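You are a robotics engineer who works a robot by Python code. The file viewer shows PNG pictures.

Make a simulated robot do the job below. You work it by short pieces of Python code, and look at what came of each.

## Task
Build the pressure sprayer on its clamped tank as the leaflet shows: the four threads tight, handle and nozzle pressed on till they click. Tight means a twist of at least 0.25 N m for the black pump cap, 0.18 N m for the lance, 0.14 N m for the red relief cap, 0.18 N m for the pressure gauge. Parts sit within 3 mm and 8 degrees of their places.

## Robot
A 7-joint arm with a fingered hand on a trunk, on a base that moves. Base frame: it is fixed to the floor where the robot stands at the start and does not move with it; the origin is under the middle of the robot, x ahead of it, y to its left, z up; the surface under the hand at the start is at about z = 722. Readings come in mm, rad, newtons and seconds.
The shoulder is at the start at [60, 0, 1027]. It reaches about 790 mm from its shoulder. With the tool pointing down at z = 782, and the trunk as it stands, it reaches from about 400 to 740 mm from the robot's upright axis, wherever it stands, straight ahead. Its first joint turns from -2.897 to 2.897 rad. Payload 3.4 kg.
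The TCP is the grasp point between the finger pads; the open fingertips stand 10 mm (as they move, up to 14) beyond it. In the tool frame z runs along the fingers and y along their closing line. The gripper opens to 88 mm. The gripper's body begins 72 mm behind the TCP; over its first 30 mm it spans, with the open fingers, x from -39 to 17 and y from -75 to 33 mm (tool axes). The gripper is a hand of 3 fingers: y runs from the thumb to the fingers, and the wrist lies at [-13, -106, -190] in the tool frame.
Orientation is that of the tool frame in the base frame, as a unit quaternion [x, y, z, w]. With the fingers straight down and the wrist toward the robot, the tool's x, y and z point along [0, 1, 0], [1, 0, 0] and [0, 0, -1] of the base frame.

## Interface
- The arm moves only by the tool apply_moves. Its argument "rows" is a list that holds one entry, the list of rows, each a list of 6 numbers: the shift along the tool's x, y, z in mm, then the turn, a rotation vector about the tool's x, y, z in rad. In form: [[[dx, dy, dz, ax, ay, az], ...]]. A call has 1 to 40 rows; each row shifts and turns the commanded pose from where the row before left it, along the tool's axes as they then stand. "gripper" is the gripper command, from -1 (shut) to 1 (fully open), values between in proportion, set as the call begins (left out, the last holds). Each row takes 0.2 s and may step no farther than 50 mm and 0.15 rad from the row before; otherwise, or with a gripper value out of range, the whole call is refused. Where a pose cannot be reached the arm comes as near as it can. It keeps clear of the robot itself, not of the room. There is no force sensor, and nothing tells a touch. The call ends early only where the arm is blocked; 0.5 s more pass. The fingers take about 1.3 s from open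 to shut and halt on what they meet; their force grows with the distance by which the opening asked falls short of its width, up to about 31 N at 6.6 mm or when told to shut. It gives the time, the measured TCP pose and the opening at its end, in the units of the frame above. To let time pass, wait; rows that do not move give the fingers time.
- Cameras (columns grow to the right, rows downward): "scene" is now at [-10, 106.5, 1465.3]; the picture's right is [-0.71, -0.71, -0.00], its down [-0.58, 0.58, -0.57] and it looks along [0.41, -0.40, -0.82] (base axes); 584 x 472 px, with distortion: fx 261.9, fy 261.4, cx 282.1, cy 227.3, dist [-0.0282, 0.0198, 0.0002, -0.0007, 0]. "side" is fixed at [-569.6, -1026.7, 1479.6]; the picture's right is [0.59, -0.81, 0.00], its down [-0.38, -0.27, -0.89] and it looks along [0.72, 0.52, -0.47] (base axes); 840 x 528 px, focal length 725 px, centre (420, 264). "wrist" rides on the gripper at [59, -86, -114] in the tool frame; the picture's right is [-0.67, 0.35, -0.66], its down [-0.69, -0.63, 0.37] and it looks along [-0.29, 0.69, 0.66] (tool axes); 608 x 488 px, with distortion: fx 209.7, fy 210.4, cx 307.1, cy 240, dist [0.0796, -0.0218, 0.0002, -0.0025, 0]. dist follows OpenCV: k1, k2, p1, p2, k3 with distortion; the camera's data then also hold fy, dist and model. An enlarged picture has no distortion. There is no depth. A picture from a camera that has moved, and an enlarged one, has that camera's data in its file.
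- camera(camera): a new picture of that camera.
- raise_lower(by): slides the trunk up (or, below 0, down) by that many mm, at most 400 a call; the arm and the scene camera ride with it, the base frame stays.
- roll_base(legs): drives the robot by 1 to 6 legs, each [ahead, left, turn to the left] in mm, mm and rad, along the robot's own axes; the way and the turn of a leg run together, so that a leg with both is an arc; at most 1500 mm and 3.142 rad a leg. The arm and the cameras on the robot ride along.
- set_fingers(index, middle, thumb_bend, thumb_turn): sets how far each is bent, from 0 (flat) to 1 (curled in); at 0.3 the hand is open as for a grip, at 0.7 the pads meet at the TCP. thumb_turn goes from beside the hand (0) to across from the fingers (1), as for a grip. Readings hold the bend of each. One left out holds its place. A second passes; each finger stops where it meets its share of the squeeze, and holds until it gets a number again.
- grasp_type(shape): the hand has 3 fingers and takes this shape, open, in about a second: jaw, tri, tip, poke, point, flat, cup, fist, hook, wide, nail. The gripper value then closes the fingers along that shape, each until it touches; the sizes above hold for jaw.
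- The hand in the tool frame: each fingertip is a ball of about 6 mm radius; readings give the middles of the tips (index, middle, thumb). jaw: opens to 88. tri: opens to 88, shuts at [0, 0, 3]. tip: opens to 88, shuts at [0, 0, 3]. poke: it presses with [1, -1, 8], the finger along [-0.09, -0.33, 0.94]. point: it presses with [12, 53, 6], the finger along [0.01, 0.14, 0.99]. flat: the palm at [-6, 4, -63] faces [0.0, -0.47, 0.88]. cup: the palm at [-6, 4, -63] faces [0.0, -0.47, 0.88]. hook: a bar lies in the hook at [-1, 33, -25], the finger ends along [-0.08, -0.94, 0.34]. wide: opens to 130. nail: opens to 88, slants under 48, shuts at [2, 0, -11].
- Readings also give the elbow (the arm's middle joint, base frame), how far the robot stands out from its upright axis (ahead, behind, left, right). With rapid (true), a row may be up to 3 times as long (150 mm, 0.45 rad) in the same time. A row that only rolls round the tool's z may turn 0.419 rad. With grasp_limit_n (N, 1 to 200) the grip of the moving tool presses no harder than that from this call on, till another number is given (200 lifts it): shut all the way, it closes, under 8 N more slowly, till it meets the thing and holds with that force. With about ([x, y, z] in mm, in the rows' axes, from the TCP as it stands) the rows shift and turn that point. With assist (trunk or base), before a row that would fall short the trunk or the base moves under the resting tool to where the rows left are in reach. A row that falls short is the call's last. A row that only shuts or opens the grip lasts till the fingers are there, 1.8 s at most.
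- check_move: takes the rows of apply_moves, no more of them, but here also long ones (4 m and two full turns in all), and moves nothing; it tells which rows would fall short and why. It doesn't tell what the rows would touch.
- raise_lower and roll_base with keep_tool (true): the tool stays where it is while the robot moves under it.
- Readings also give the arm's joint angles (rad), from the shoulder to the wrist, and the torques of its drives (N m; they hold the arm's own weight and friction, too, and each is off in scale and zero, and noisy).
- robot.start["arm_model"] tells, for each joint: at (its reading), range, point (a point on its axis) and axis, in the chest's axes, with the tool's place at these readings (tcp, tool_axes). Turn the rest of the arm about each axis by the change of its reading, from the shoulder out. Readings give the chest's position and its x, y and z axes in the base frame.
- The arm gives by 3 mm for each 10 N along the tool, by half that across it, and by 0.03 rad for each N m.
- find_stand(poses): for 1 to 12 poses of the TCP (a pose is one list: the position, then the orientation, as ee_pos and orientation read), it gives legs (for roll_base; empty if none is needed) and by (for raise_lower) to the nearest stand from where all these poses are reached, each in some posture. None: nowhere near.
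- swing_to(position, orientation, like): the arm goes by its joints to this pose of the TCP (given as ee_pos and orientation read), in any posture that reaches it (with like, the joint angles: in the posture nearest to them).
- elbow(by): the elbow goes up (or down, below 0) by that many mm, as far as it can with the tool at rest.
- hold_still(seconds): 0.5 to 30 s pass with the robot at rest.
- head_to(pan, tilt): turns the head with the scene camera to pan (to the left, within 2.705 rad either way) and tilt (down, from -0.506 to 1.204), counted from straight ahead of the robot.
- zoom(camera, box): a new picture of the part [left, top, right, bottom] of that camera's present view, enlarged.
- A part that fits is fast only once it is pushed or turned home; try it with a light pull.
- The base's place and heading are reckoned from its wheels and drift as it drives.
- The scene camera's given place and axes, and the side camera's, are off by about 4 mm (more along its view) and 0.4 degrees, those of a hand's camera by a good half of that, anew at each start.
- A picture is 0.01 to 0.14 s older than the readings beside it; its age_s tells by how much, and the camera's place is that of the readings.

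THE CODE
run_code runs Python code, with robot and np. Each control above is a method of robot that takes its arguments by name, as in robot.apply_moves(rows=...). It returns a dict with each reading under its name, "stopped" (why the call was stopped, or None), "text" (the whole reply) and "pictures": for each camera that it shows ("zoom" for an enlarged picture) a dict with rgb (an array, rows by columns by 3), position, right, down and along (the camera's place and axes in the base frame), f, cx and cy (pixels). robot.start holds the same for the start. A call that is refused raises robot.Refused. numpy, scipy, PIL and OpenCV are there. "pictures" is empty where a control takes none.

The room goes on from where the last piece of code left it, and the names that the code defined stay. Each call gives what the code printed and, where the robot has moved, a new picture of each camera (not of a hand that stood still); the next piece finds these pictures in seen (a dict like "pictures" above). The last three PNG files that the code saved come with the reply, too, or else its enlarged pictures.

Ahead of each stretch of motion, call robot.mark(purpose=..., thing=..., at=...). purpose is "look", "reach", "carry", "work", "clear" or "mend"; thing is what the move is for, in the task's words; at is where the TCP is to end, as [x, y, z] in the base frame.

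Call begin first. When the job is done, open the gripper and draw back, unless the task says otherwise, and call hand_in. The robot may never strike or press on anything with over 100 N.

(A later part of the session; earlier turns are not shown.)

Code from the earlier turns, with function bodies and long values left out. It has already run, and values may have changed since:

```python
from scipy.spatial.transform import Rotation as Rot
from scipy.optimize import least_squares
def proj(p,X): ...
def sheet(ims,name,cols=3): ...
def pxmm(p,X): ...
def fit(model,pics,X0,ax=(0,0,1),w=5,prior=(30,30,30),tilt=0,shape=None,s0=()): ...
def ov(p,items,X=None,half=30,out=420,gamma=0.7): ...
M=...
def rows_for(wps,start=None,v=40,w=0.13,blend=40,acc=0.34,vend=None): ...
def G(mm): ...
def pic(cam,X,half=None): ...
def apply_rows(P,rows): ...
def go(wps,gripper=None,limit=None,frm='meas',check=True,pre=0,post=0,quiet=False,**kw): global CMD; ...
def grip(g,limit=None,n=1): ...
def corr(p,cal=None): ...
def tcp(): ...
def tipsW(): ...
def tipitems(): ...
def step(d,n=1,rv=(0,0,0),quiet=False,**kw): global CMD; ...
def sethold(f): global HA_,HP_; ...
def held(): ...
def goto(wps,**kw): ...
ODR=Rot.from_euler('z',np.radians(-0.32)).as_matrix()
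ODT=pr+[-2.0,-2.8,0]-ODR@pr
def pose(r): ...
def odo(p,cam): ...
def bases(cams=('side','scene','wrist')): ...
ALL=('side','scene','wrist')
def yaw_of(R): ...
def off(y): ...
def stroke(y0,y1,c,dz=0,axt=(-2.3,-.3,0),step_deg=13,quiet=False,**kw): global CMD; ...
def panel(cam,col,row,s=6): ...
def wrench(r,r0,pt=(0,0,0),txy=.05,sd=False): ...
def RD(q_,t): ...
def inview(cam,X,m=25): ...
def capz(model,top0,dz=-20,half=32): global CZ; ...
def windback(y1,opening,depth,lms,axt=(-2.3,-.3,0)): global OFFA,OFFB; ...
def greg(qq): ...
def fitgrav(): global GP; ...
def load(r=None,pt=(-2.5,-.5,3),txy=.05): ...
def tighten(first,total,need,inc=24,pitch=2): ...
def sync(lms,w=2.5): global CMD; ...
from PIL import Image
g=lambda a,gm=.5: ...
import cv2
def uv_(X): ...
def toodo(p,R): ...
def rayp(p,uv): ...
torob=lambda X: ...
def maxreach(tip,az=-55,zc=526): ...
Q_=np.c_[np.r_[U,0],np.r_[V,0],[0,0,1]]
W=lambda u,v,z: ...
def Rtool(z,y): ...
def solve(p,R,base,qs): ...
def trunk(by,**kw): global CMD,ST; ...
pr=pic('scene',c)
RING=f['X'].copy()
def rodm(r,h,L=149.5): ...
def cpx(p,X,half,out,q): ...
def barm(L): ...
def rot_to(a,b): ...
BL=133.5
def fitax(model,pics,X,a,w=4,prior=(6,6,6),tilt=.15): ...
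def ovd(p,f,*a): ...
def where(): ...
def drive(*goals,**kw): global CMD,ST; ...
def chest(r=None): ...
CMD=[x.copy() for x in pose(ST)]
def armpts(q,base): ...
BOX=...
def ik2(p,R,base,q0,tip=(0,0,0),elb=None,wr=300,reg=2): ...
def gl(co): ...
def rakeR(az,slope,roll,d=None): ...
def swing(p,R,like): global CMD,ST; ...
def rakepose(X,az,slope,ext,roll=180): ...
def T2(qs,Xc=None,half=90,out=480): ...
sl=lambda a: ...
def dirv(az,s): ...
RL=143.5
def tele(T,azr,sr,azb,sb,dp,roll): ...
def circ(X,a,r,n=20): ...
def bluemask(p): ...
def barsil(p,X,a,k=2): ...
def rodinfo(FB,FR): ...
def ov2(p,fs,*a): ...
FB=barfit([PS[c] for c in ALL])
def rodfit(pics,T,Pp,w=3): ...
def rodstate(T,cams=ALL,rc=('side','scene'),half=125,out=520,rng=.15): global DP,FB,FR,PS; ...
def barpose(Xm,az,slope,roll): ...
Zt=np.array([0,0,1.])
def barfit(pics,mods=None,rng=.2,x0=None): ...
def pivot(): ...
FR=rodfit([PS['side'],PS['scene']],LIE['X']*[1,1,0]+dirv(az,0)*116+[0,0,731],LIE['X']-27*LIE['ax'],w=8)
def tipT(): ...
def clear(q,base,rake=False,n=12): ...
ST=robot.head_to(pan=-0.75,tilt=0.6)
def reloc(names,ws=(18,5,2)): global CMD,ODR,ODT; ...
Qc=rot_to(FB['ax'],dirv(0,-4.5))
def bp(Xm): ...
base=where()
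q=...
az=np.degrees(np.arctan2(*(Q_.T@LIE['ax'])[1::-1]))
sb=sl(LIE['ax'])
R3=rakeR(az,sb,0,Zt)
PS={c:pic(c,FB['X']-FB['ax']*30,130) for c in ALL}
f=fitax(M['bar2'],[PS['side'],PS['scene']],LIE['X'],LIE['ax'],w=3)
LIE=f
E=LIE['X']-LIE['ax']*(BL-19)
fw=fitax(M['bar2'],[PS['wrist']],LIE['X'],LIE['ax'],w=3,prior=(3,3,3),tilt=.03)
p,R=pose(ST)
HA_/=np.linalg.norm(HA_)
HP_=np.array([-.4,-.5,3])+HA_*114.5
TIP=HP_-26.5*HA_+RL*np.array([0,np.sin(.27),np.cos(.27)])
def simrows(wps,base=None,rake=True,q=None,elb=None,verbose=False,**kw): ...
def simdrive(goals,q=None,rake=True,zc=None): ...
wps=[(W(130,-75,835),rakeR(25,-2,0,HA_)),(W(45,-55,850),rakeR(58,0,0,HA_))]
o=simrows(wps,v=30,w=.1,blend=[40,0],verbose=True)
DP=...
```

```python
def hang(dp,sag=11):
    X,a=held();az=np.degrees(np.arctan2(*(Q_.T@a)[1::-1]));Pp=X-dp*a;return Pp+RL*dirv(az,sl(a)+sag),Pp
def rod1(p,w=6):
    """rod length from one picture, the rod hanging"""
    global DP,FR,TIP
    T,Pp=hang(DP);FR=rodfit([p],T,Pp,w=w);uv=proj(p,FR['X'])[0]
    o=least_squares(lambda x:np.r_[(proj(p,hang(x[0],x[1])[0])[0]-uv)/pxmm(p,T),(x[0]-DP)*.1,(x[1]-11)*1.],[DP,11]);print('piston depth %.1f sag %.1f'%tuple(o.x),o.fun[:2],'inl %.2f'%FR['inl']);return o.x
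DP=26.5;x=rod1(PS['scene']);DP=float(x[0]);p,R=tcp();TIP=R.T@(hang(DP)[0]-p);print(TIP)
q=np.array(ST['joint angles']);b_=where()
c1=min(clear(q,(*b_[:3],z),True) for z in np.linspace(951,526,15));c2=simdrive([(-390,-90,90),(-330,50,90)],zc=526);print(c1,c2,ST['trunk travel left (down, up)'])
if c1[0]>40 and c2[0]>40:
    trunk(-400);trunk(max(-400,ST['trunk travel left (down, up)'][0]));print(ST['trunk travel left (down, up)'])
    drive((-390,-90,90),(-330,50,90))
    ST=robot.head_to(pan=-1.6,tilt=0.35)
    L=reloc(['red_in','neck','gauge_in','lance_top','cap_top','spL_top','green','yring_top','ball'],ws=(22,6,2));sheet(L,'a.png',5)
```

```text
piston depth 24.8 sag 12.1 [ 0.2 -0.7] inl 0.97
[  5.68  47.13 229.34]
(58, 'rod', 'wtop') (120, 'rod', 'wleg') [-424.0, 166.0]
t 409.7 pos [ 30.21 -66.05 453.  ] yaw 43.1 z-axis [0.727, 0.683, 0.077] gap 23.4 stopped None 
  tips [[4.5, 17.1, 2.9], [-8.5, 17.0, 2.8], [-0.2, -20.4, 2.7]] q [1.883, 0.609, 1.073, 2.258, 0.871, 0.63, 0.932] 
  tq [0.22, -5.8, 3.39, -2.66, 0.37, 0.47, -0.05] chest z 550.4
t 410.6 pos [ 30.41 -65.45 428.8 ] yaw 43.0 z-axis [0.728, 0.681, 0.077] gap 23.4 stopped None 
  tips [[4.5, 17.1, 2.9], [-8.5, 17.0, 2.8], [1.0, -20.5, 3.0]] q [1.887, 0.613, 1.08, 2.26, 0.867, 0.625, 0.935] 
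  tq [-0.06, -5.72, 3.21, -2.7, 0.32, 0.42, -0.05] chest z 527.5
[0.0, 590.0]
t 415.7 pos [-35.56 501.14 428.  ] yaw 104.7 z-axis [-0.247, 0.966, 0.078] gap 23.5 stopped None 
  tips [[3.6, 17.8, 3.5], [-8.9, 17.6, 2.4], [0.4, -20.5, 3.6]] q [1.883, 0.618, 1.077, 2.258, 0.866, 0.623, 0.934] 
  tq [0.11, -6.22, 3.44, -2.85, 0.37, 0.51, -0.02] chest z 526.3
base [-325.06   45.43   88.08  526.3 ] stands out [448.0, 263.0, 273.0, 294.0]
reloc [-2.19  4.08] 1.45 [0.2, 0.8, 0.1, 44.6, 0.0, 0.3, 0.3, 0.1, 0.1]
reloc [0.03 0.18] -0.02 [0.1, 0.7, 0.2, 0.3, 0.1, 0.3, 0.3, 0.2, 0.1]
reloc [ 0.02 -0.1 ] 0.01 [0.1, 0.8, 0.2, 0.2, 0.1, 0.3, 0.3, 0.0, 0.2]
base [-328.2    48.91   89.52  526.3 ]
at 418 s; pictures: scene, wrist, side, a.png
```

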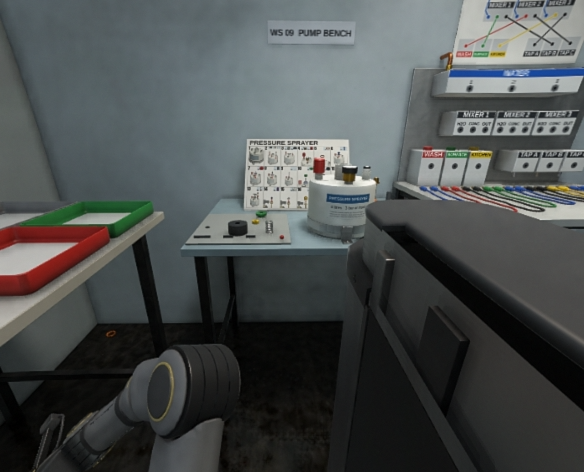

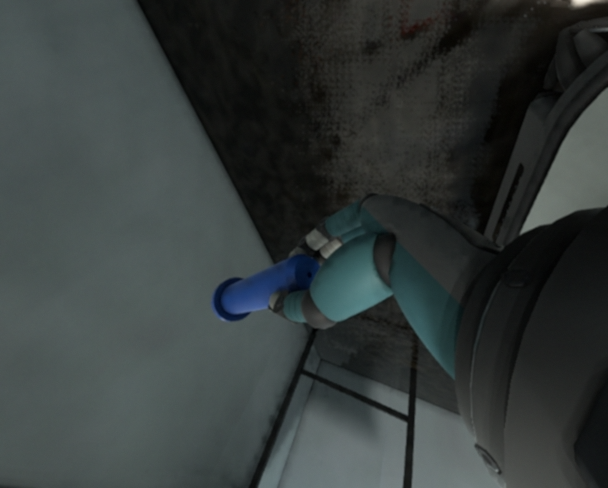

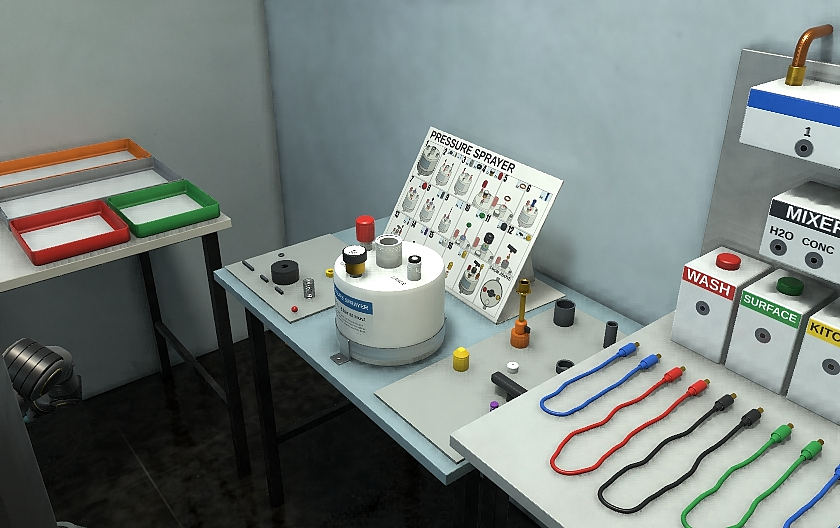

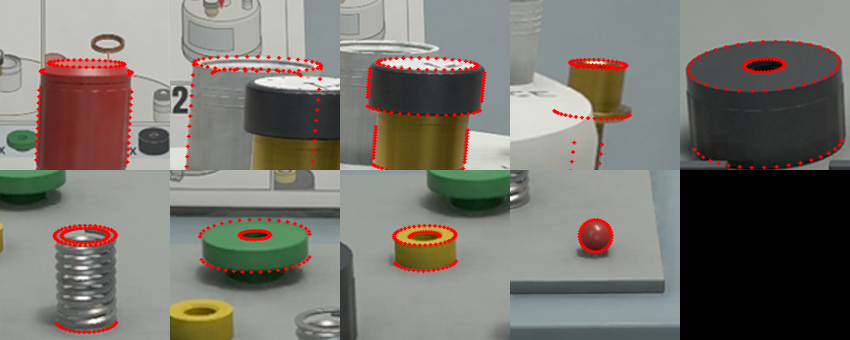

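```python
def drawboxes(p,names,sc=2,gm=.5,extra=()):
    im=cv2.resize(g(p['rgb'],gm),None,fx=sc,fy=sc,interpolation=cv2.INTER_CUBIC)
    def seg(a,b_,col):
        X=np.array([W(*(np.array(a)*(1-t)+np.array(b_)*t)) for t in np.linspace(0,1,60)]);X=X[(X-p['position'])@p['along']>.35*np.linalg.norm(X-p['position'],axis=1)]
        if len(X):
            for q in (proj(p,X)+.5)*sc-.5:
                if abs(q).max()<5000:cv2.circle(im,(int(q[0]),int(q[1])),1,col,-1)
    for k in names:
        lo,hi=BOX[k]
        for ax_ in range(3):
            o=[i for i in range(3) if i!=ax_]
            for s1 in(lo,hi):
                for s2 in(lo,hi):
                    a=np.zeros(3);a[o[0]]=s1[o[0]];a[o[1]]=s2[o[1]];b_=a.copy();a[ax_]=max(lo[ax_],-600);b_[ax_]=hi[ax_];seg(a,b_,(255,60,60))
    for a,b_ in extra:seg(a,b_,(60,255,60))
    return im
nm=['leg1','leg2','brace','wleg','ltop']
z_=corr(odo(robot.zoom(camera='scene',box=[0,180,300,440])['pictures']['zoom'],'scene'))
Image.fromarray(drawboxes(z_,nm,2)).save('a.png')
z_=corr(odo(robot.zoom(camera='side',box=[60,190,460,520])['pictures']['zoom'],'side'))
Image.fromarray(drawboxes(z_,nm,1.5)).save('b.png')
pr2=pic('scene',RING);f=fit(M['oring'],[pr2],RING,w=10,prior=(30,30,.01));f=fit(M['oring'],[pr2],f['X'],w=2,prior=(30,30,.01));print(uv_(f['X']),f['inl'])
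f=fit(M['oring'],[pr,pr2],f['X'],w=3,prior=(30,30,30));print(uv_(f['X']),f['inl'])
PS={'wrist':pic('wrist',held()[0]-held()[1]*50,120)};FB=barfit([PS['wrist']],rng=.1);sethold(FB);pivot()
```

```text
[739. 860.   5.] 0.9404761904761905
[739. 861.   5.] 0.9166666666666666
sil 0.60 in hand [ -3.06  11.78 121.12] [-0.019, 0.114, 0.993] inl 0.90
axis at the pads [-0.85 -1.81  3.  ] depth 14.6 [[3.6, 17.8, 3.5], [-9.0, 17.2, 2.8], [0.7, -19.7, 2.3]] t 417.3
at 418 s; pictures: a.png, b.png
```

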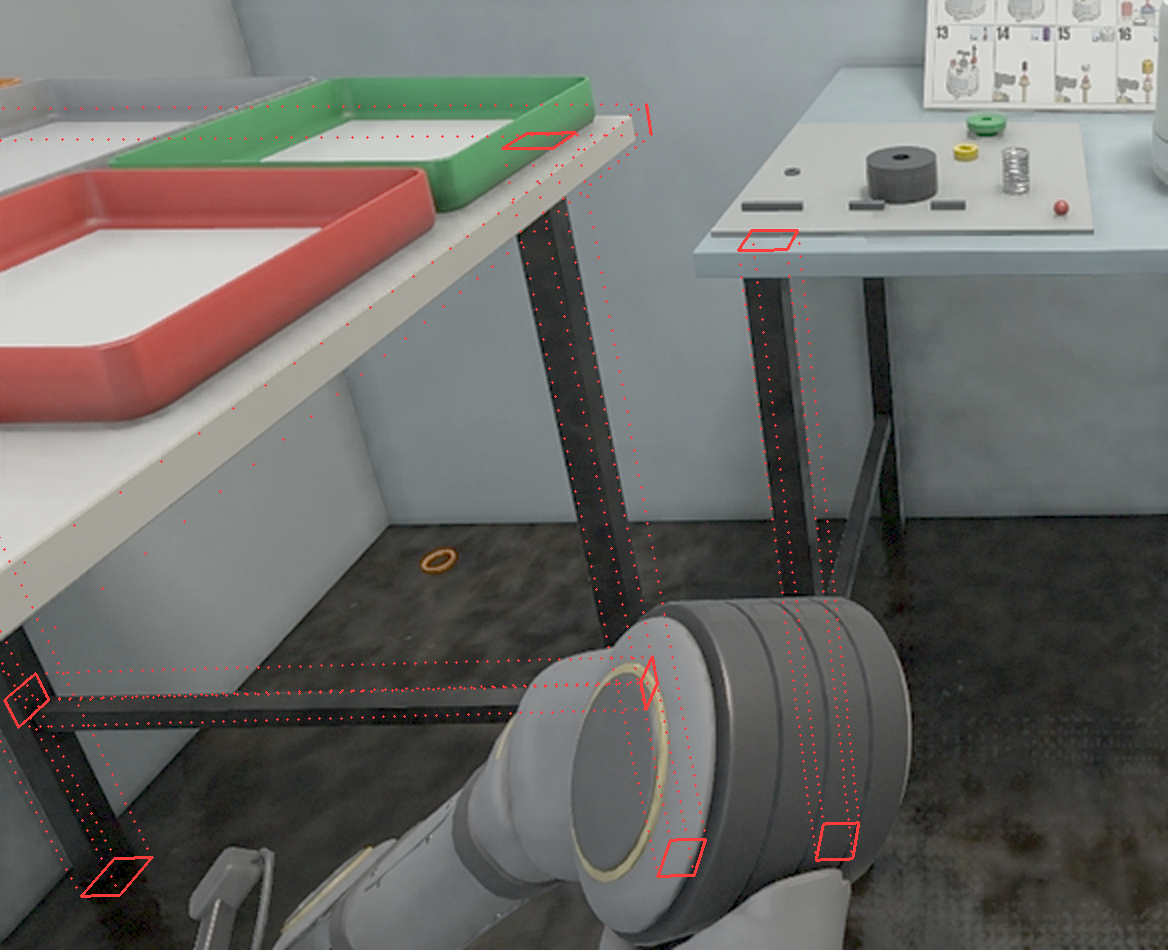

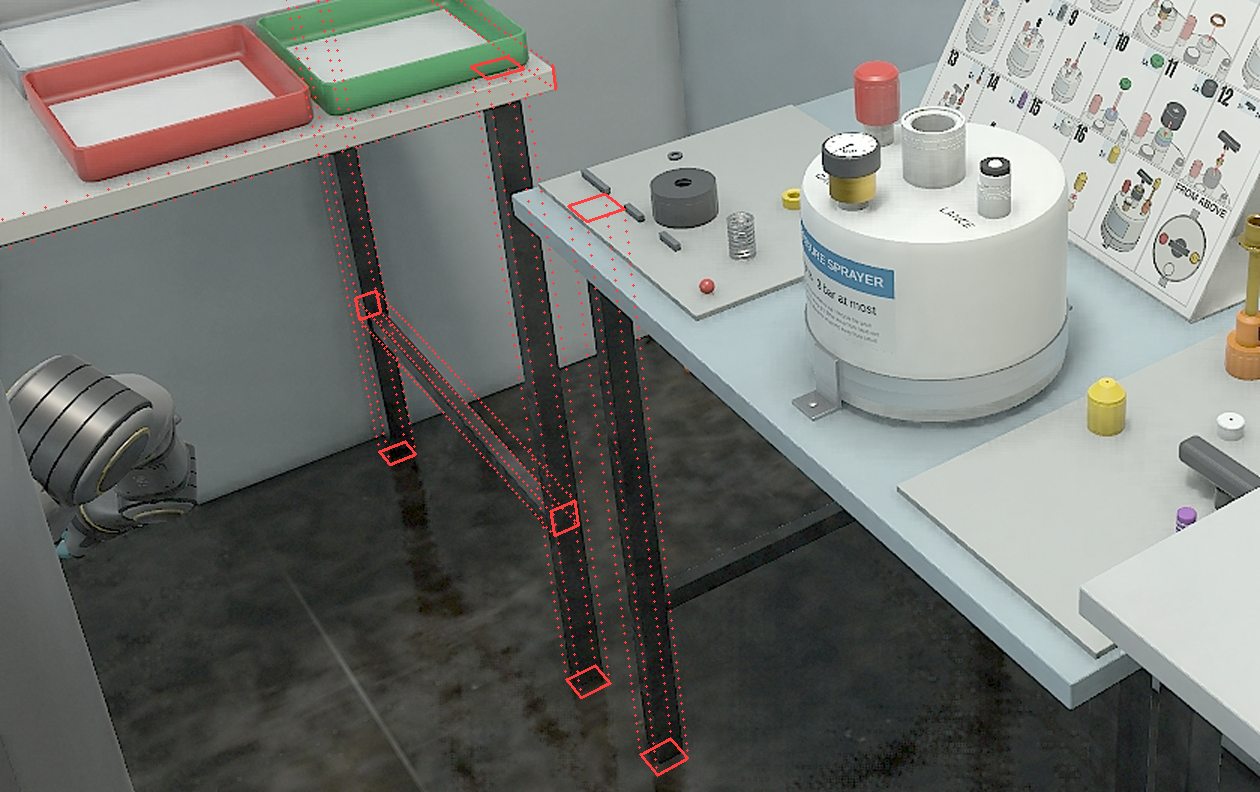

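```python
BOX.update(ltop=([-1500,296,773],[326,975,845]),brace=([289,360,214],[315,935,242]),leg1=([285,349,0],[319,383,790]),lrail=([285,349,735],[319,950,790]),wleg=([295,187,0],[331,223,700]))
HP_=HP_-HA_*3
b_=where();sh=W(b_[0]-42,b_[1]-304,0)
wps=[(W(10,490,415),rakeR(82,1,0,HA_)),(W(548,719,372)+sh,rakeR(40,4,0,HA_))]
o=simrows(wps,v=36,w=.11,blend=[80,0],verbose=True);print(o[-1][2].round(2),max(x[1] for x in o))
if min(x[0] for x in o)[0]>40:
    go(wps,frm='cmd',v=36,w=.11,blend=[80,0]);print('elbow',uv_(ODR@ST['elbow']+ODT))
    c2=simdrive([(14,284,90)]);c3=simdrive([(44,306,90)]);print(c2,c3)
    if c3[0]>12:
        drive((14,284,90))
        L=reloc(['red_in','neck','gauge_in','cap_top','spL_top','green','yring_top','ball'],ws=(14,3));sheet(L,'a.png',4)
```

```text
[(140, 'fore', 'ltop'), (144, 'fore', 'ltop'), (151, 'fore', 'ltop'), (157, 'fore', 'ltop'), (164, 'fore', 'ltop'), (173, 'fore', 'ltop'), (188, 'fore', 'ltop'), (205, 'fore', 'ltop'), (194, 'cam', 'leg1'), (158, 'rod', 'brace'), (126, 'rod', 'brace'), (104, 'rod', 'brace'), (96, 'rod', 'brace'), (95, 'rod', 'brace'), (97, 'rod', 'brace')]
[ 1.88  1.48  1.34  1.72  0.7  -0.73  1.24] 0.0
t 421.4 pos [292.45 406.04 375.2 ] yaw 25.3 z-axis [0.913, 0.406, 0.042] gap 23.7 stopped None 
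  tips [[3.6, 17.8, 3.5], [-9.0, 17.2, 2.8], [0.7, -19.7, 2.3]] q [1.876, 1.532, 1.375, 1.707, 0.691, -0.761, 1.183] 
  tq [-0.35, -11.71, 7.53, -0.47, -0.47, 0.23, 0.03] chest z 529.5
  rows 15 meas-goal [1.37 3.43 3.2 ] [-0.06  0.15 -0.05] meas-cmd [1.34 3.44 3.18] [-0.06  0.15 -0.05]
elbow [-70.  65. 531.]
(-43, 'fore', 'leg1') (-43, 'fore', 'leg1')
at 421 s; pictures: scene, wrist, side
```

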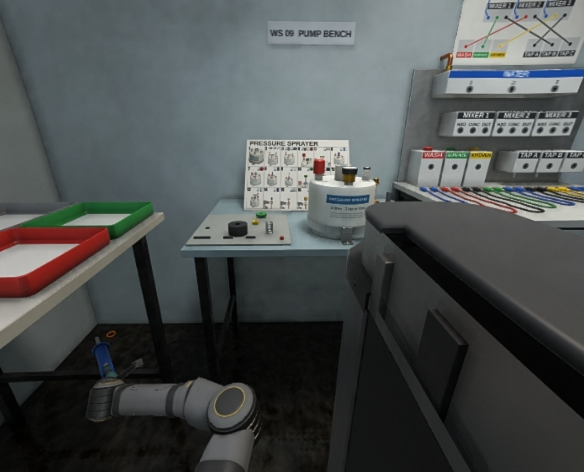

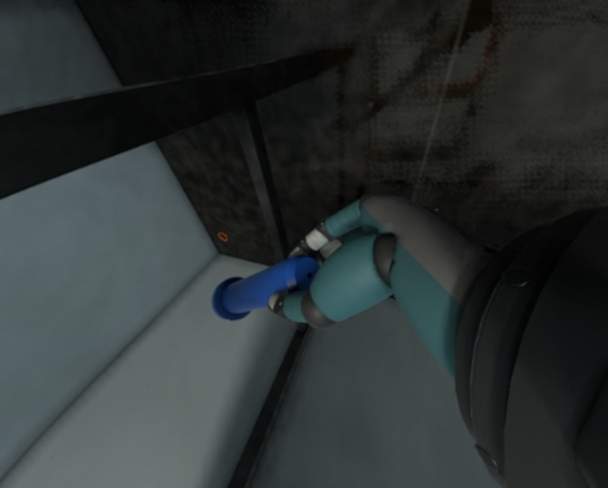

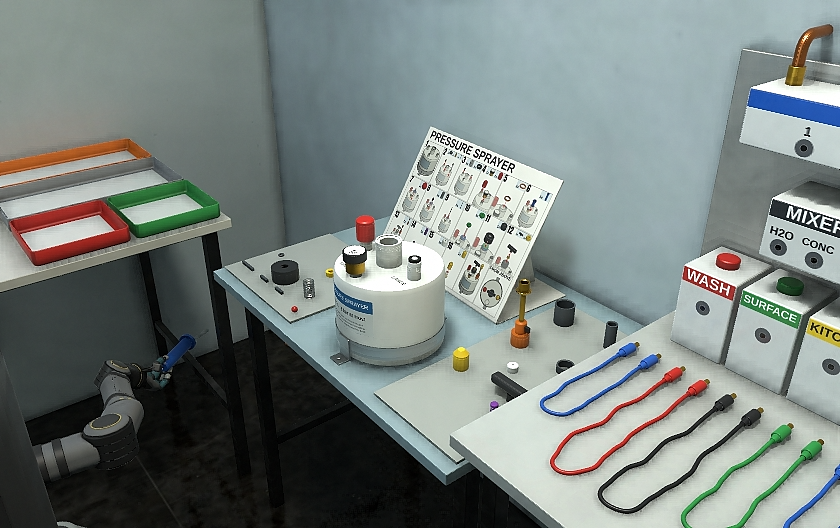

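```python
b_=where();qa=np.array(ST['joint angles']);res_=[]
for sb in(18,24):
  for azt in(40,46):
    for Dw,zw in((485,565),(500,580)):
        R=rakeR(azt,sb,0,HA_);wr_=W(b_[0]+Dw*np.cos(np.radians(33)),b_[1]+60+Dw*np.sin(np.radians(33)),zw);p=wr_-R@np.array([-13,-106,-190])
        qb,e,er=ik2(p,R,b_,np.array([1.05,.95,.05,1.3,.5,.4,2.5]),reg=.5,elb=700)
        path=[qa+(qb-qa)*t for t in np.linspace(0,1,13)];cl=min(clear(q,b_,True) for q in path)
        Rs=[armpts(q,b_)[1] for q in path];sls=[round(sl(R_@HA_)) for R_ in Rs];ro=[round(np.degrees(np.arcsin(R_[2,0]))) for R_ in Rs]
        c3=simdrive([(44,306,90)],q=qb);res_.append((p,R,qb));print(len(res_)-1,sb,azt,Dw,qb.round(2),round(e,1),cl,c3,'slope',min(sls),max(sls),'roll',min(ro),max(ro),'tip',uv_(p+R@TIP+W(44-b_[0],306-b_[1],0)))
```

```text
0 18 40 485 [ 0.9   0.75 -0.12  1.38  0.44  0.32  2.69] 0.0 (-6, 'rod', 'brace') (15, 'elbow', 'ltop') slope 4 18 roll -1 0 tip [759. 854. 332.]
1 18 40 500 [ 0.92  0.78 -0.11  1.27  0.35  0.39  2.78] 0.0 (-6, 'rod', 'brace') (20, 'cam', 'leg1') slope 4 18 roll -2 0 tip [772. 862. 347.]
2 18 46 485 [ 0.98  0.74 -0.02  1.38  0.46  0.34  2.55] 0.0 (-6, 'rod', 'brace') (15, 'elbow', 'ltop') slope 4 18 roll -1 0 tip [734. 885. 332.]
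3 18 46 500 [ 0.96  0.78 -0.04  1.27  0.41  0.41  2.62] 0.0 (-6, 'rod', 'brace') (22, 'elbow', 'ltop') slope 4 18 roll -2 0 tip [747. 893. 347.]
4 24 40 485 [ 0.88  0.75 -0.16  1.38  0.37  0.42  2.77] 0.0 (-6, 'rod', 'brace') (16, 'elbow', 'ltop') slope 4 24 roll -3 0 tip [739. 837. 293.]
5 24 40 500 [ 0.91  0.78 -0.12  1.27  0.28  0.49  2.84] 0.0 (-6, 'rod', 'brace') (19, 'cam', 'leg1') slope 4 24 roll -4 0 tip [751. 845. 308.]
6 24 46 485 [ 0.93  0.74 -0.08  1.38  0.4   0.44  2.63] 0.0 (-6, 'rod', 'brace') (15, 'elbow', 'ltop') slope 4 24 roll -2 0 tip [716. 866. 293.]
7 24 46 500 [ 0.94  0.78 -0.07  1.27  0.34  0.51  2.69] 0.0 (-6, 'rod', 'brace') (22, 'elbow', 'ltop') slope 4 24 roll -3 0 tip [728. 874. 308.]
at 421 s; pictures: none, as the robot has not moved
```

```python
p,R,qb=res_[3];R=rakeR(44,18,0,HA_);p=res_[3][0]+res_[3][1]@np.array([-13,-106,-190])-R@np.array([-13,-106,-190])+[0,0,-8]
qb,e,er=ik2(p,R,b_,qb,reg=.5,elb=700)
for sb0,up in((3,30),(3,70),(0,100)):
    Rv=rakeR(40,sb0,0,HA_);pv=p+R@np.array([-13,-106,-190])-Rv@np.array([-13,-106,-190])+[0,0,up]
    o=simrows([(pv,Rv)],v=36,w=.11);qv=o[-1][2];path=[qv+(qb-qv)*t for t in np.linspace(0,1,13)]
    print(sb0,up,min(x[0] for x in o),qv.round(2),min(clear(q,b_,True) for q in path),[round(armpts(q,b_)[0][2][2]) for q in path[::3]])
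print(qb.round(2),simdrive([(44,306,90)],q=qb))
```

```text
3 30 (64, 'cam', 'leg1') [ 1.68  1.37  1.55  1.25  1.21 -0.76  0.69] (49, 'elbow', 'ltop') [602, 541, 508, 518, 572]
3 70 (64, 'cam', 'leg1') [ 1.66  1.32  1.61  1.19  1.29 -0.82  0.61] (49, 'elbow', 'ltop') [642, 574, 530, 529, 572]
0 100 (51, 'wrist', 'ltop') [ 1.63  1.28  1.65  1.13  1.31 -0.82  0.57] (49, 'elbow', 'ltop') [672, 600, 549, 538, 572]
[ 0.96  0.79 -0.04  1.27  0.37  0.38  2.68] (23, 'elbow', 'lrail')
at 421 s; pictures: none, as the robot has not moved
```

```python
Rv=rakeR(40,3,0,HA_);pv=p+R@np.array([-13,-106,-190])-Rv@np.array([-13,-106,-190])+[0,0,35]
go([(pv,Rv)],frm='cmd',v=36,w=.11)
qv=np.array(ST['joint angles']);cl=min(clear(qv+(qb-qv)*t,b_,True) for t in np.linspace(0,1,15));print(cl)
if cl[0]>35:
    swing(p,R,qb);c2=simdrive([(14,284,90)]);print(c2)
    if c2[0]>18:
        drive((14,284,90))
        L=reloc(['red_in','neck','gauge_in','cap_top','spL_top','green','yring_top','ball'],ws=(14,3))
        PS={c:pic(c,held()[0],150) for c in('side','wrist')};FB=barfit([PS['side'],PS['wrist']],rng=.1);sethold(FB);pivot();x=rod1(PS['side'])
        sheet([ov2(PS[c],[FB,FR],FB['X'],150,560) for c in PS],'a.png')
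```

```text
t 423.2 pos [373.42 417.52 515.7 ] yaw 24.7 z-axis [0.912, 0.407, 0.059] gap 23.7 stopped None 
  tips [[3.6, 17.8, 3.5], [-9.0, 17.2, 2.8], [0.7, -19.7, 2.3]] q [1.648, 1.321, 1.525, 1.201, 1.283, -0.756, 0.661] 
  tq [-0.3, -14.19, 6.58, -1.52, -0.41, 0.75, -0.05] chest z 525.1
  rows 7 meas-goal [2.01 3.47 2.7 ] [-0.1   0.14  0.01] meas-cmd [1.99 3.47 2.7 ] [-0.1   0.14  0.01]
(49, 'elbow', 'ltop')
Traceback (most recent call last):
  File "code170", line 5, in <module>
    swing(p,R,qb);c2=simdrive([(14,284,90)]);print(c2)
    ~~~~~^^^^^^^^
  File "code139", line 8, in swing
    o=toodo(p,R);ST=robot.swing_to(position=o[:3],orientation=o[3:],like=[float(x) for x in like]);CMD=[np.array(p,float),R];show(ST);print(' meas-cmd',pose(ST)[0]-p,'elbow',uv_(ODR@ST['elbow']+ODT))
                    ~~~~~~~~~~~~~~^^^^^^^^^^^^^^^^^^^^^^^^^^^^^^^^^^^^^^^^^^^^^^^^^^^^^^^^^^^^^^^^
Refused: it found no way there; nothing moved
at 423 s; pictures: scene, wrist, side
```

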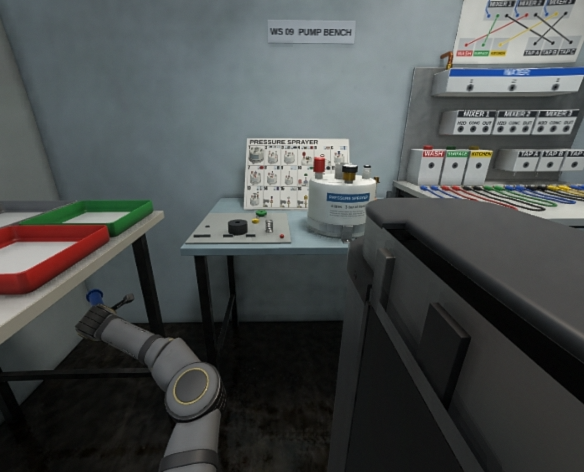

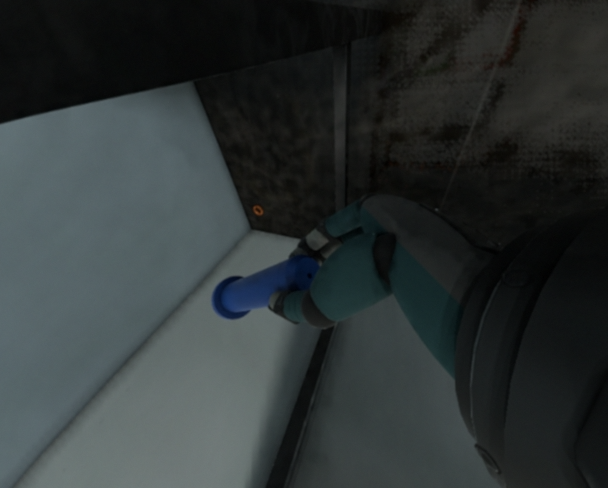

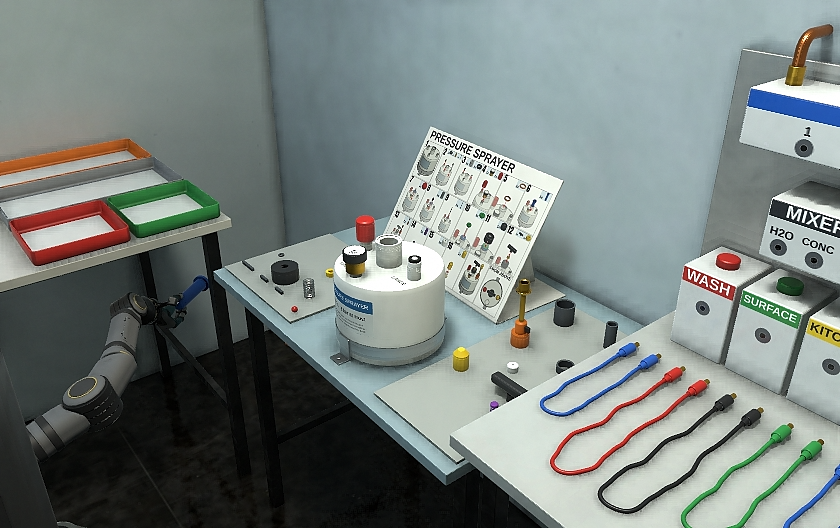

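```python
qm=(qv+qb)/2;qm[1]-=.17
P_,Rm=armpts(qm,b_);pm=Q_@P_[3];Rm=Q_@Rm
for a_,c_ in((qv,qm),(qm,qb)):
    path=[a_+(c_-a_)*t for t in np.linspace(0,1,9)];print([round(armpts(q,b_)[0][3][2]) for q in path],min(clear(q,b_,True) for q in path),[round(np.degrees(np.arcsin(armpts(q,b_)[1][2,0]))) for q in path],[round(sl(armpts(q,b_)[1]@HA_)) for q in path])
```

```text
[521, 524, 528, 533, 539, 545, 551, 557, 564] (62, 'cam', 'leg1') [0, 2, 3, 4, 4, 5, 6, 6, 6] [3, 0, -3, -6, -8, -10, -12, -13, -13]
[564, 543, 523, 503, 484, 467, 452, 439, 430] (49, 'elbow', 'ltop') [6, 5, 4, 3, 2, 1, 0, 0, 0] [-13, -10, -7, -4, 0, 4, 9, 14, 18]
at 423 s; pictures: none, as the robot has not moved
```

```python
qm=(qv+qb)/2;qm[1]-=.07
P_,Rm=armpts(qm,b_);pm=Q_@P_[3];Rm=Q_@Rm;print(P_[3].round(),sl(Rm@HA_))
swing(pm,Rm,qm);qv=np.array(ST['joint angles']);cl=min(clear(qv+(qb-qv)*t,b_,True) for t in np.linspace(0,1,15));print(cl)
if cl[0]>35:
    swing(p,R,qb);c2=simdrive([(14,284,90)]);print(c2)
    if c2[0]>18:
        drive((14,284,90))
        L=reloc(['red_in','neck','gauge_in','cap_top','spL_top','green','yring_top','ball'],ws=(14,3))
        PS={c:pic(c,held()[0],150) for c in('side','wrist')};FB=barfit([PS['side'],PS['wrist']],rng=.1);sethold(FB);pivot();x=rod1(PS['side'])
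        sheet([ov2(PS[c],[FB,FR],FB['X'],150,560) for c in PS],'a.png')
```

```text
[212. 582. 500.] -8.076182976085633
t 425.4 pos [355.4  508.38 499.4 ] yaw 22.2 z-axis [0.796, 0.549, 0.254] gap 23.7 stopped None 
  tips [[4.5, 17.0, 2.4], [-9.0, 17.2, 2.8], [0.7, -19.7, 2.3]] q [1.285, 0.974, 0.71, 1.223, 0.86, -0.171, 1.667] 
  tq [0.14, -14.57, 3.87, -4.67, -0.16, -0.22, -0.06] chest z 524.6
 meas-cmd [ 0.72  0.48 -0.35] elbow [-115.  194.  649.]
(49, 'elbow', 'ltop')
t 427.2 pos [339.48 412.   431.2 ] yaw -151.7 z-axis [0.865, 0.461, -0.198] gap 23.6 stopped None 
  tips [[4.5, 17.0, 2.4], [-9.0, 17.2, 2.8], [0.7, -19.7, 2.3]] q [0.934, 0.794, -0.086, 1.26, 0.435, 0.398, 2.642] 
  tq [-0.38, -14.22, -0.57, -5.61, 0.06, -0.58, 0.03] chest z 526.8
 meas-cmd [0.37 0.32 0.71] elbow [-157.  232.  685.]
(25, 'cam', 'leg1')
t 449.0 pos [723.69 551.08 430.4 ] yaw -151.6 z-axis [0.863, 0.464, -0.198] gap 23.5 stopped None 
  tips [[4.5, 17.0, 2.4], [-10.0, 17.5, 1.9], [0.4, -19.4, 1.8]] q [0.932, 0.796, -0.086, 1.258, 0.435, 0.398, 2.644] 
  tq [0.11, -14.52, -0.31, -5.33, 0.07, -0.67, 0.0] chest z 526.5
base [  9.62 280.06  89.87 526.5 ] stands out [456.0, 273.0, 268.0, 563.0]
reloc [3.94 2.29] 0.04 [0.3, 0.2, 0.1, 16.5, 24.1, 11.3, 8.8]
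reloc [ 0.67 -0.13] -0.04 [0.2, 0.3, 0.4, 0.9, 1.1, 7.2, 3.9]
base [ 13.52 283.34  89.88 526.5 ]
sil -0.19 in hand [ -4.25  15.66 121.49] [-0.025, 0.143, 0.989] inl 0.84
axis at the pads [-1.27 -1.47  3.  ] depth 13.7 [[4.5, 17.0, 2.4], [-10.0, 17.5, 1.9], [0.4, -19.4, 1.8]] t 449.0
piston depth 30.5 sag 8.6 [0.63 0.97] inl 0.95
at 449 s; pictures: scene, wrist, side, a.png
```

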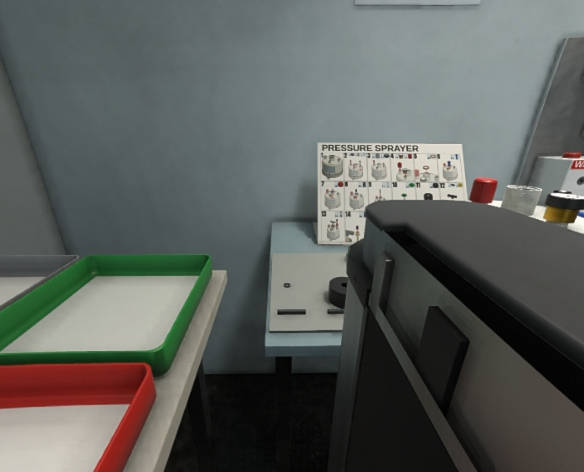

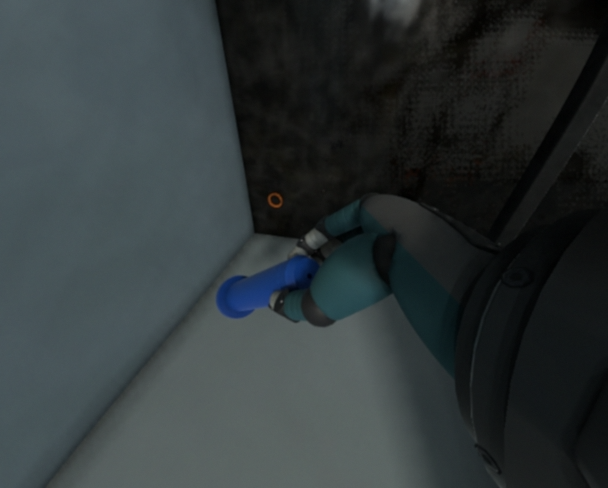

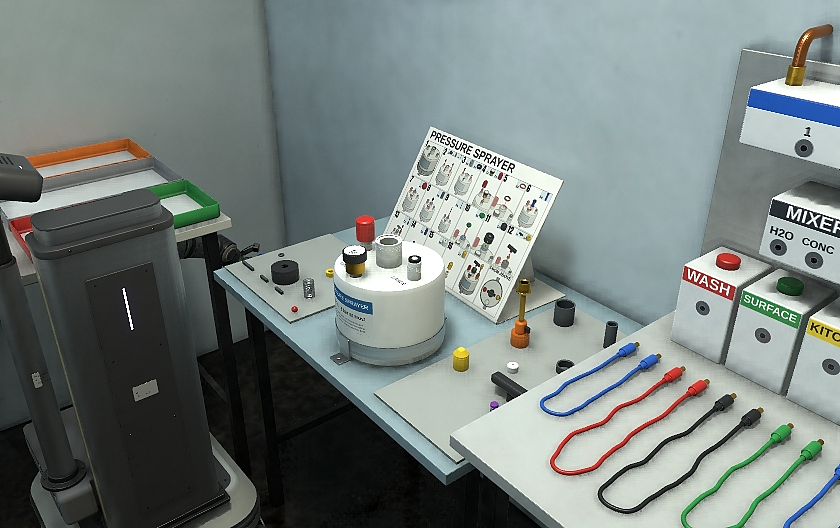

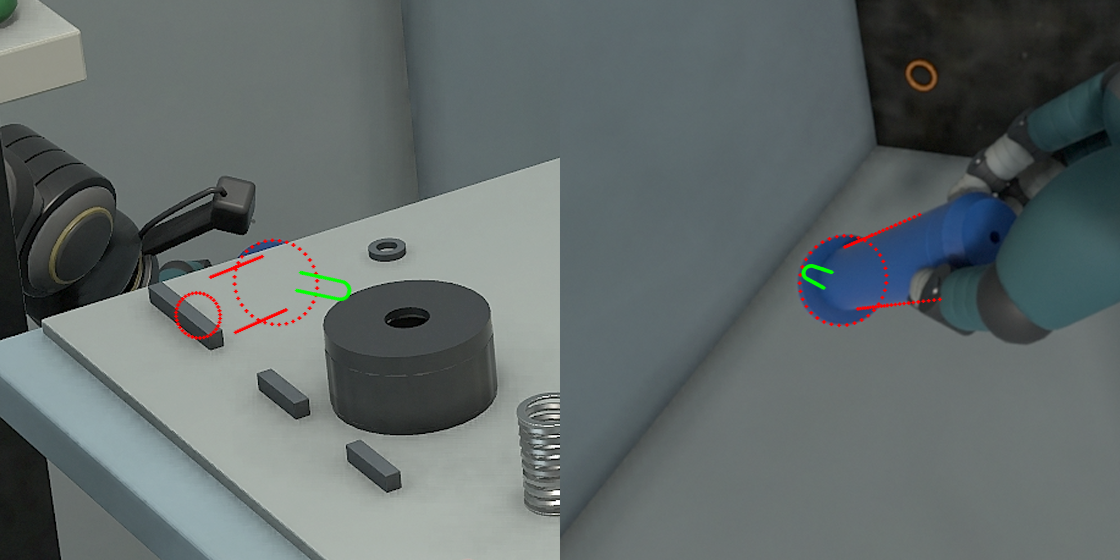

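```python
def robotlines(b):
    Rz=Rot.from_euler('z',b[2],degrees=True).as_matrix();T=lambda x,y,z:Rz@np.array([x,y,z])+[b[0],b[1],0];ex_=[]
    for z in(60,150):ex_+=[(T(-160,-224,z),T(160,-224,z)),(T(-245,-140,z),T(-245,140,z))]
    ex_+=[(T(-57,164,380),T(-57,164,900))]+[(T(-57+30*np.cos(t),164+30*np.sin(t),790),T(-57+30*np.cos(t+.8),164+30*np.sin(t+.8),790)) for t in np.arange(8)*.785]
    return ex_
z_=corr(odo(robot.zoom(camera='side',box=[0,150,360,528])['pictures']['zoom'],'side'))
Image.fromarray(drawboxes(z_,['leg1','wleg','ltop'],2,extra=robotlines(where()))).save('b.png')
p,R=tcp();Xe=p+R@np.array([0,0,-5]);pw=pic('wrist',Xe,40)
M['bar2']['wrist']=[('s',15.5,-25,-60),('s',15.5,-60,-100),('c',22.7,-8,'a')]
def endcheck(out=500):
    p,R=tcp();Xe=p+R@np.array([0,0,0]);pw=pic('wrist',Xe,40);X,a=held()
    return ov(pw,[dict(X=X,ax=a,model=[('c',11.5,-BL,'a'),('c',1.5,-BL,'a'),('c',15.5,-BL+4,'a')])],Xe,40,out,.5)
pr3=pic('wrist',RING,45);f=fit(M['oring'],[pr3],RING,w=12,prior=(30,30,.01));f=fit(M['oring'],[pr3],f['X'],w=2,prior=(30,30,.01));print('ring by wrist',(Q_.T@f['X']).round(1),f['inl'])
sheet([endcheck(),ov(pr3,f,RING,45,500,.5)],'a.png')
```

```text
ring by wrist [739.3 857.4   4.9] 0.9047619047619048
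at 449 s; pictures: b.png, a.png
```

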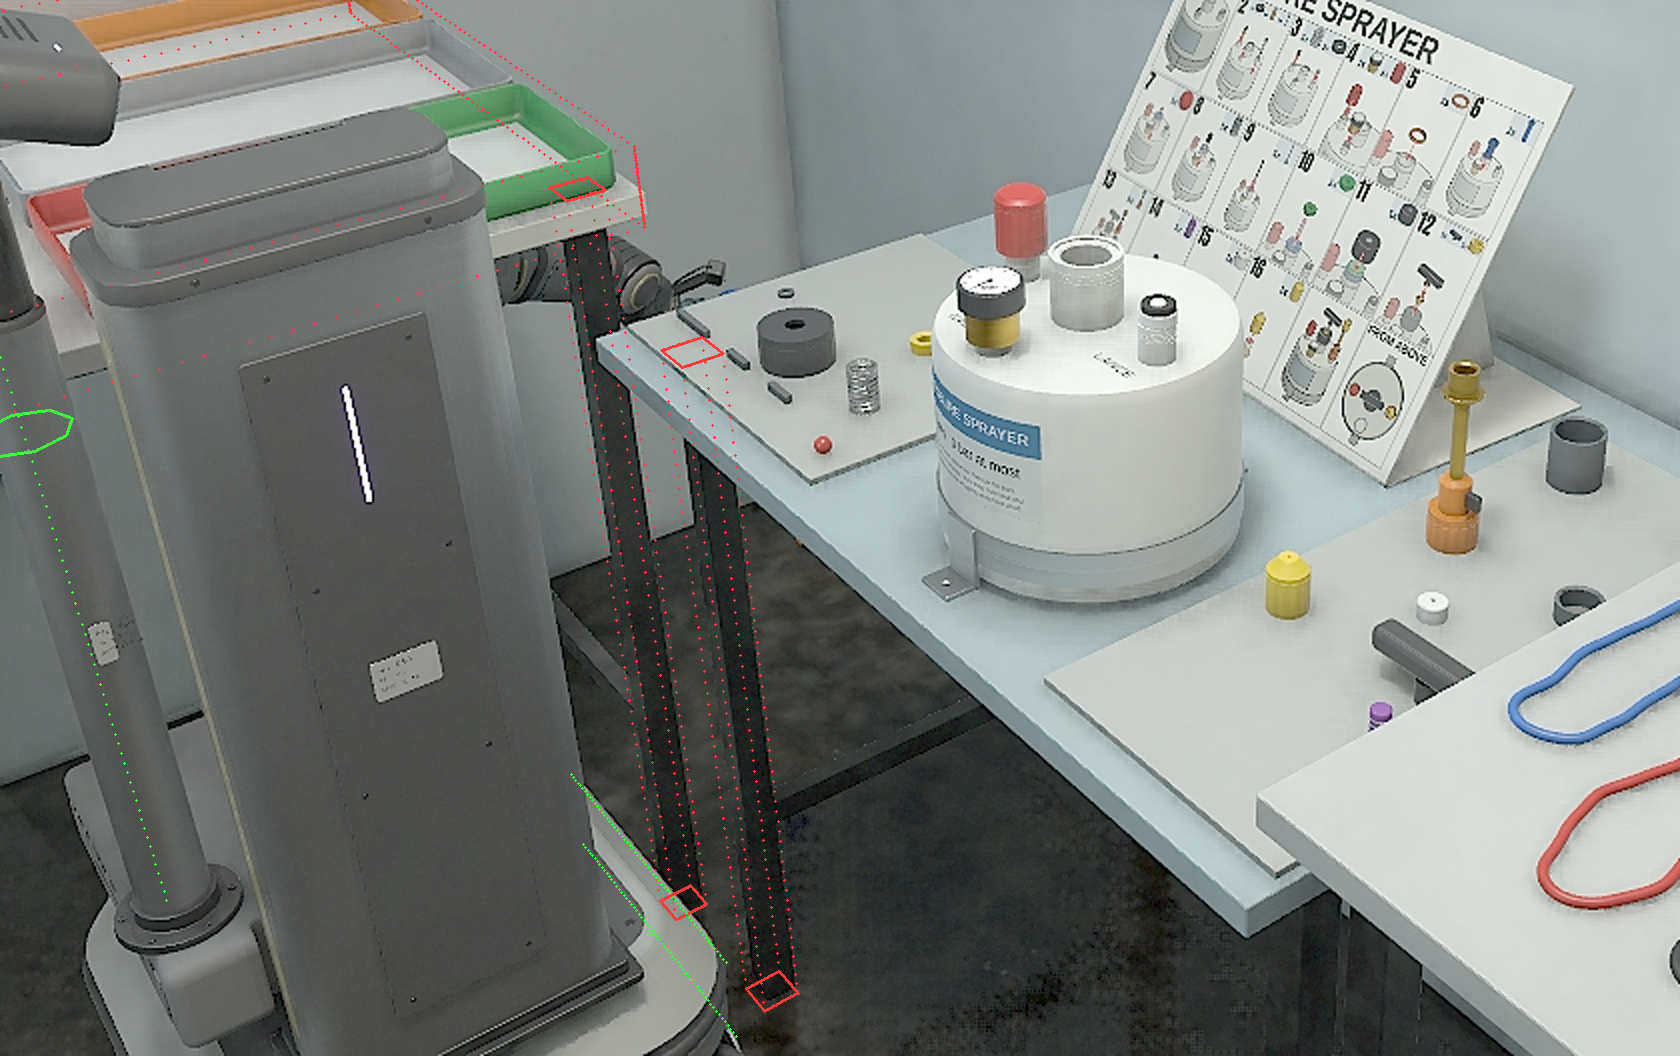

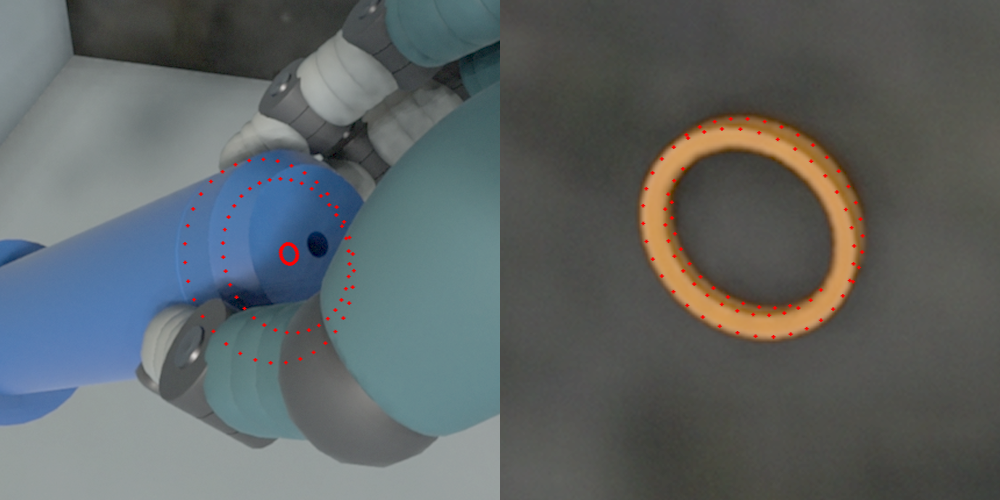

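```python
HP_=HP_-HA_*6.3;DP=25.5
M['bar2']['wrist']=[('s',15.5,-25,-60),('s',15.5,-60,-100),('c',22.7,-8,(70,290)),('c',1.9,-BL,'a'),('c',11.5,-BL,(100,230))]
def wristbar(show_=False):
    global FB
    X,a=held();pw=pic('wrist',X-a*75,85);FB=fitax(M['bar2'],[pw],X,a,w=2.5,prior=(3,3,3),tilt=.06);sethold(FB);pivot();return ov2(pw,[FB],X-a*75,85,520,.5)
im=wristbar();p,R=tcp();TIP=R.T@(hang(DP)[0]-p);print('TIP',TIP)
c2=simdrive([(42,305,90)]);print(c2)
if c2[0]>18:drive((42,305,90))
bases();pr3=pic('wrist',RING,45);f=fit(M['oring'],[pr3],RING,w=12,prior=(30,30,.01));f=fit(M['oring'],[pr3],f['X'],w=2,prior=(30,30,.01));RW=f['X'].copy();print('ring by wrist',(Q_.T@RW).round(1))
for sb in(22,26,30):
  for az in(38,42,46):
    R=rakeR(az,sb,0,HA_);q,e,er=ik2(RW*[1,1,0]+[0,0,4.2]-dirv(az,0)*2,R,where(),np.array([.96,1.7,0,.6,.5,.3,2.5]),tip=TIP,reg=.5,elb=700);print(sb,az,q.round(2),round(e,1),round(er,1),clear(q,where(),True))
sheet([im],'a.png')
```

```text
in hand [ -3.92  14.76 118.25] [-0.01, 0.12, 0.993] inl 0.94
axis at the pads [-2.76  0.83  3.  ] depth 17.4 [[4.5, 17.0, 2.4], [-10.0, 17.5, 1.9], [0.4, -19.4, 1.8]] t 449.0
TIP [ -5.    55.79 229.49]
(29, 'elbow', 'lrail')
t 450.9 pos [760.07 566.35 430.6 ] yaw -151.6 z-axis [0.863, 0.464, -0.198] gap 23.0 stopped None 
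  tips [[5.1, 17.2, 4.6], [-9.9, 17.2, 3.3], [0.4, -19.4, 1.8]] q [0.932, 0.796, -0.086, 1.258, 0.435, 0.398, 2.644] 
  tq [0.16, -14.51, -0.37, -5.34, 0.08, -0.66, -0.01] chest z 527.0
base [ 41.7  303.85  89.96 527.  ] stands out [456.0, 277.0, 271.0, 563.0]
ring by wrist [739.4 855.5   4.9]
22 38 [ 0.97  1.61 -0.    0.82  0.54  0.06  2.56] 0.4 0.0 (50, 'barrel', 'floor')
22 42 [1.04 1.62 0.03 0.79 0.88 0.12 2.1 ] 0.4 0.0 (50, 'barrel', 'floor')
22 46 [1.08 1.65 0.02 0.73 0.93 0.21 1.96] 0.4 0.0 (44, 'elbow', 'leg1')
26 38 [ 0.96  1.6  -0.02  0.73  0.19  0.22  2.94] 0.4 0.0 (57, 'barrel', 'floor')
26 42 [ 1.01  1.62 -0.01  0.7   0.39  0.25  2.63] 0.4 0.0 (57, 'barrel', 'floor')
26 46 [1.06 1.65 0.   0.63 0.5  0.32 2.42] 0.5 0.0 (49, 'elbow', 'leg1')
30 38 [ 0.93  1.65 -0.1   0.56  0.22  0.42  2.98] 0.6 0.0 (63, 'barrel', 'floor')
30 42 [ 1.    1.66 -0.02  0.52  0.2   0.44  2.83] 0.7 0.1 (62, 'elbow', 'leg1')
30 46 [ 1.05  1.72 -0.01  0.42  0.29  0.51  2.66] 1.2 0.1 (51, 'elbow', 'leg1')
at 451 s; pictures: scene, wrist, side, a.png
```

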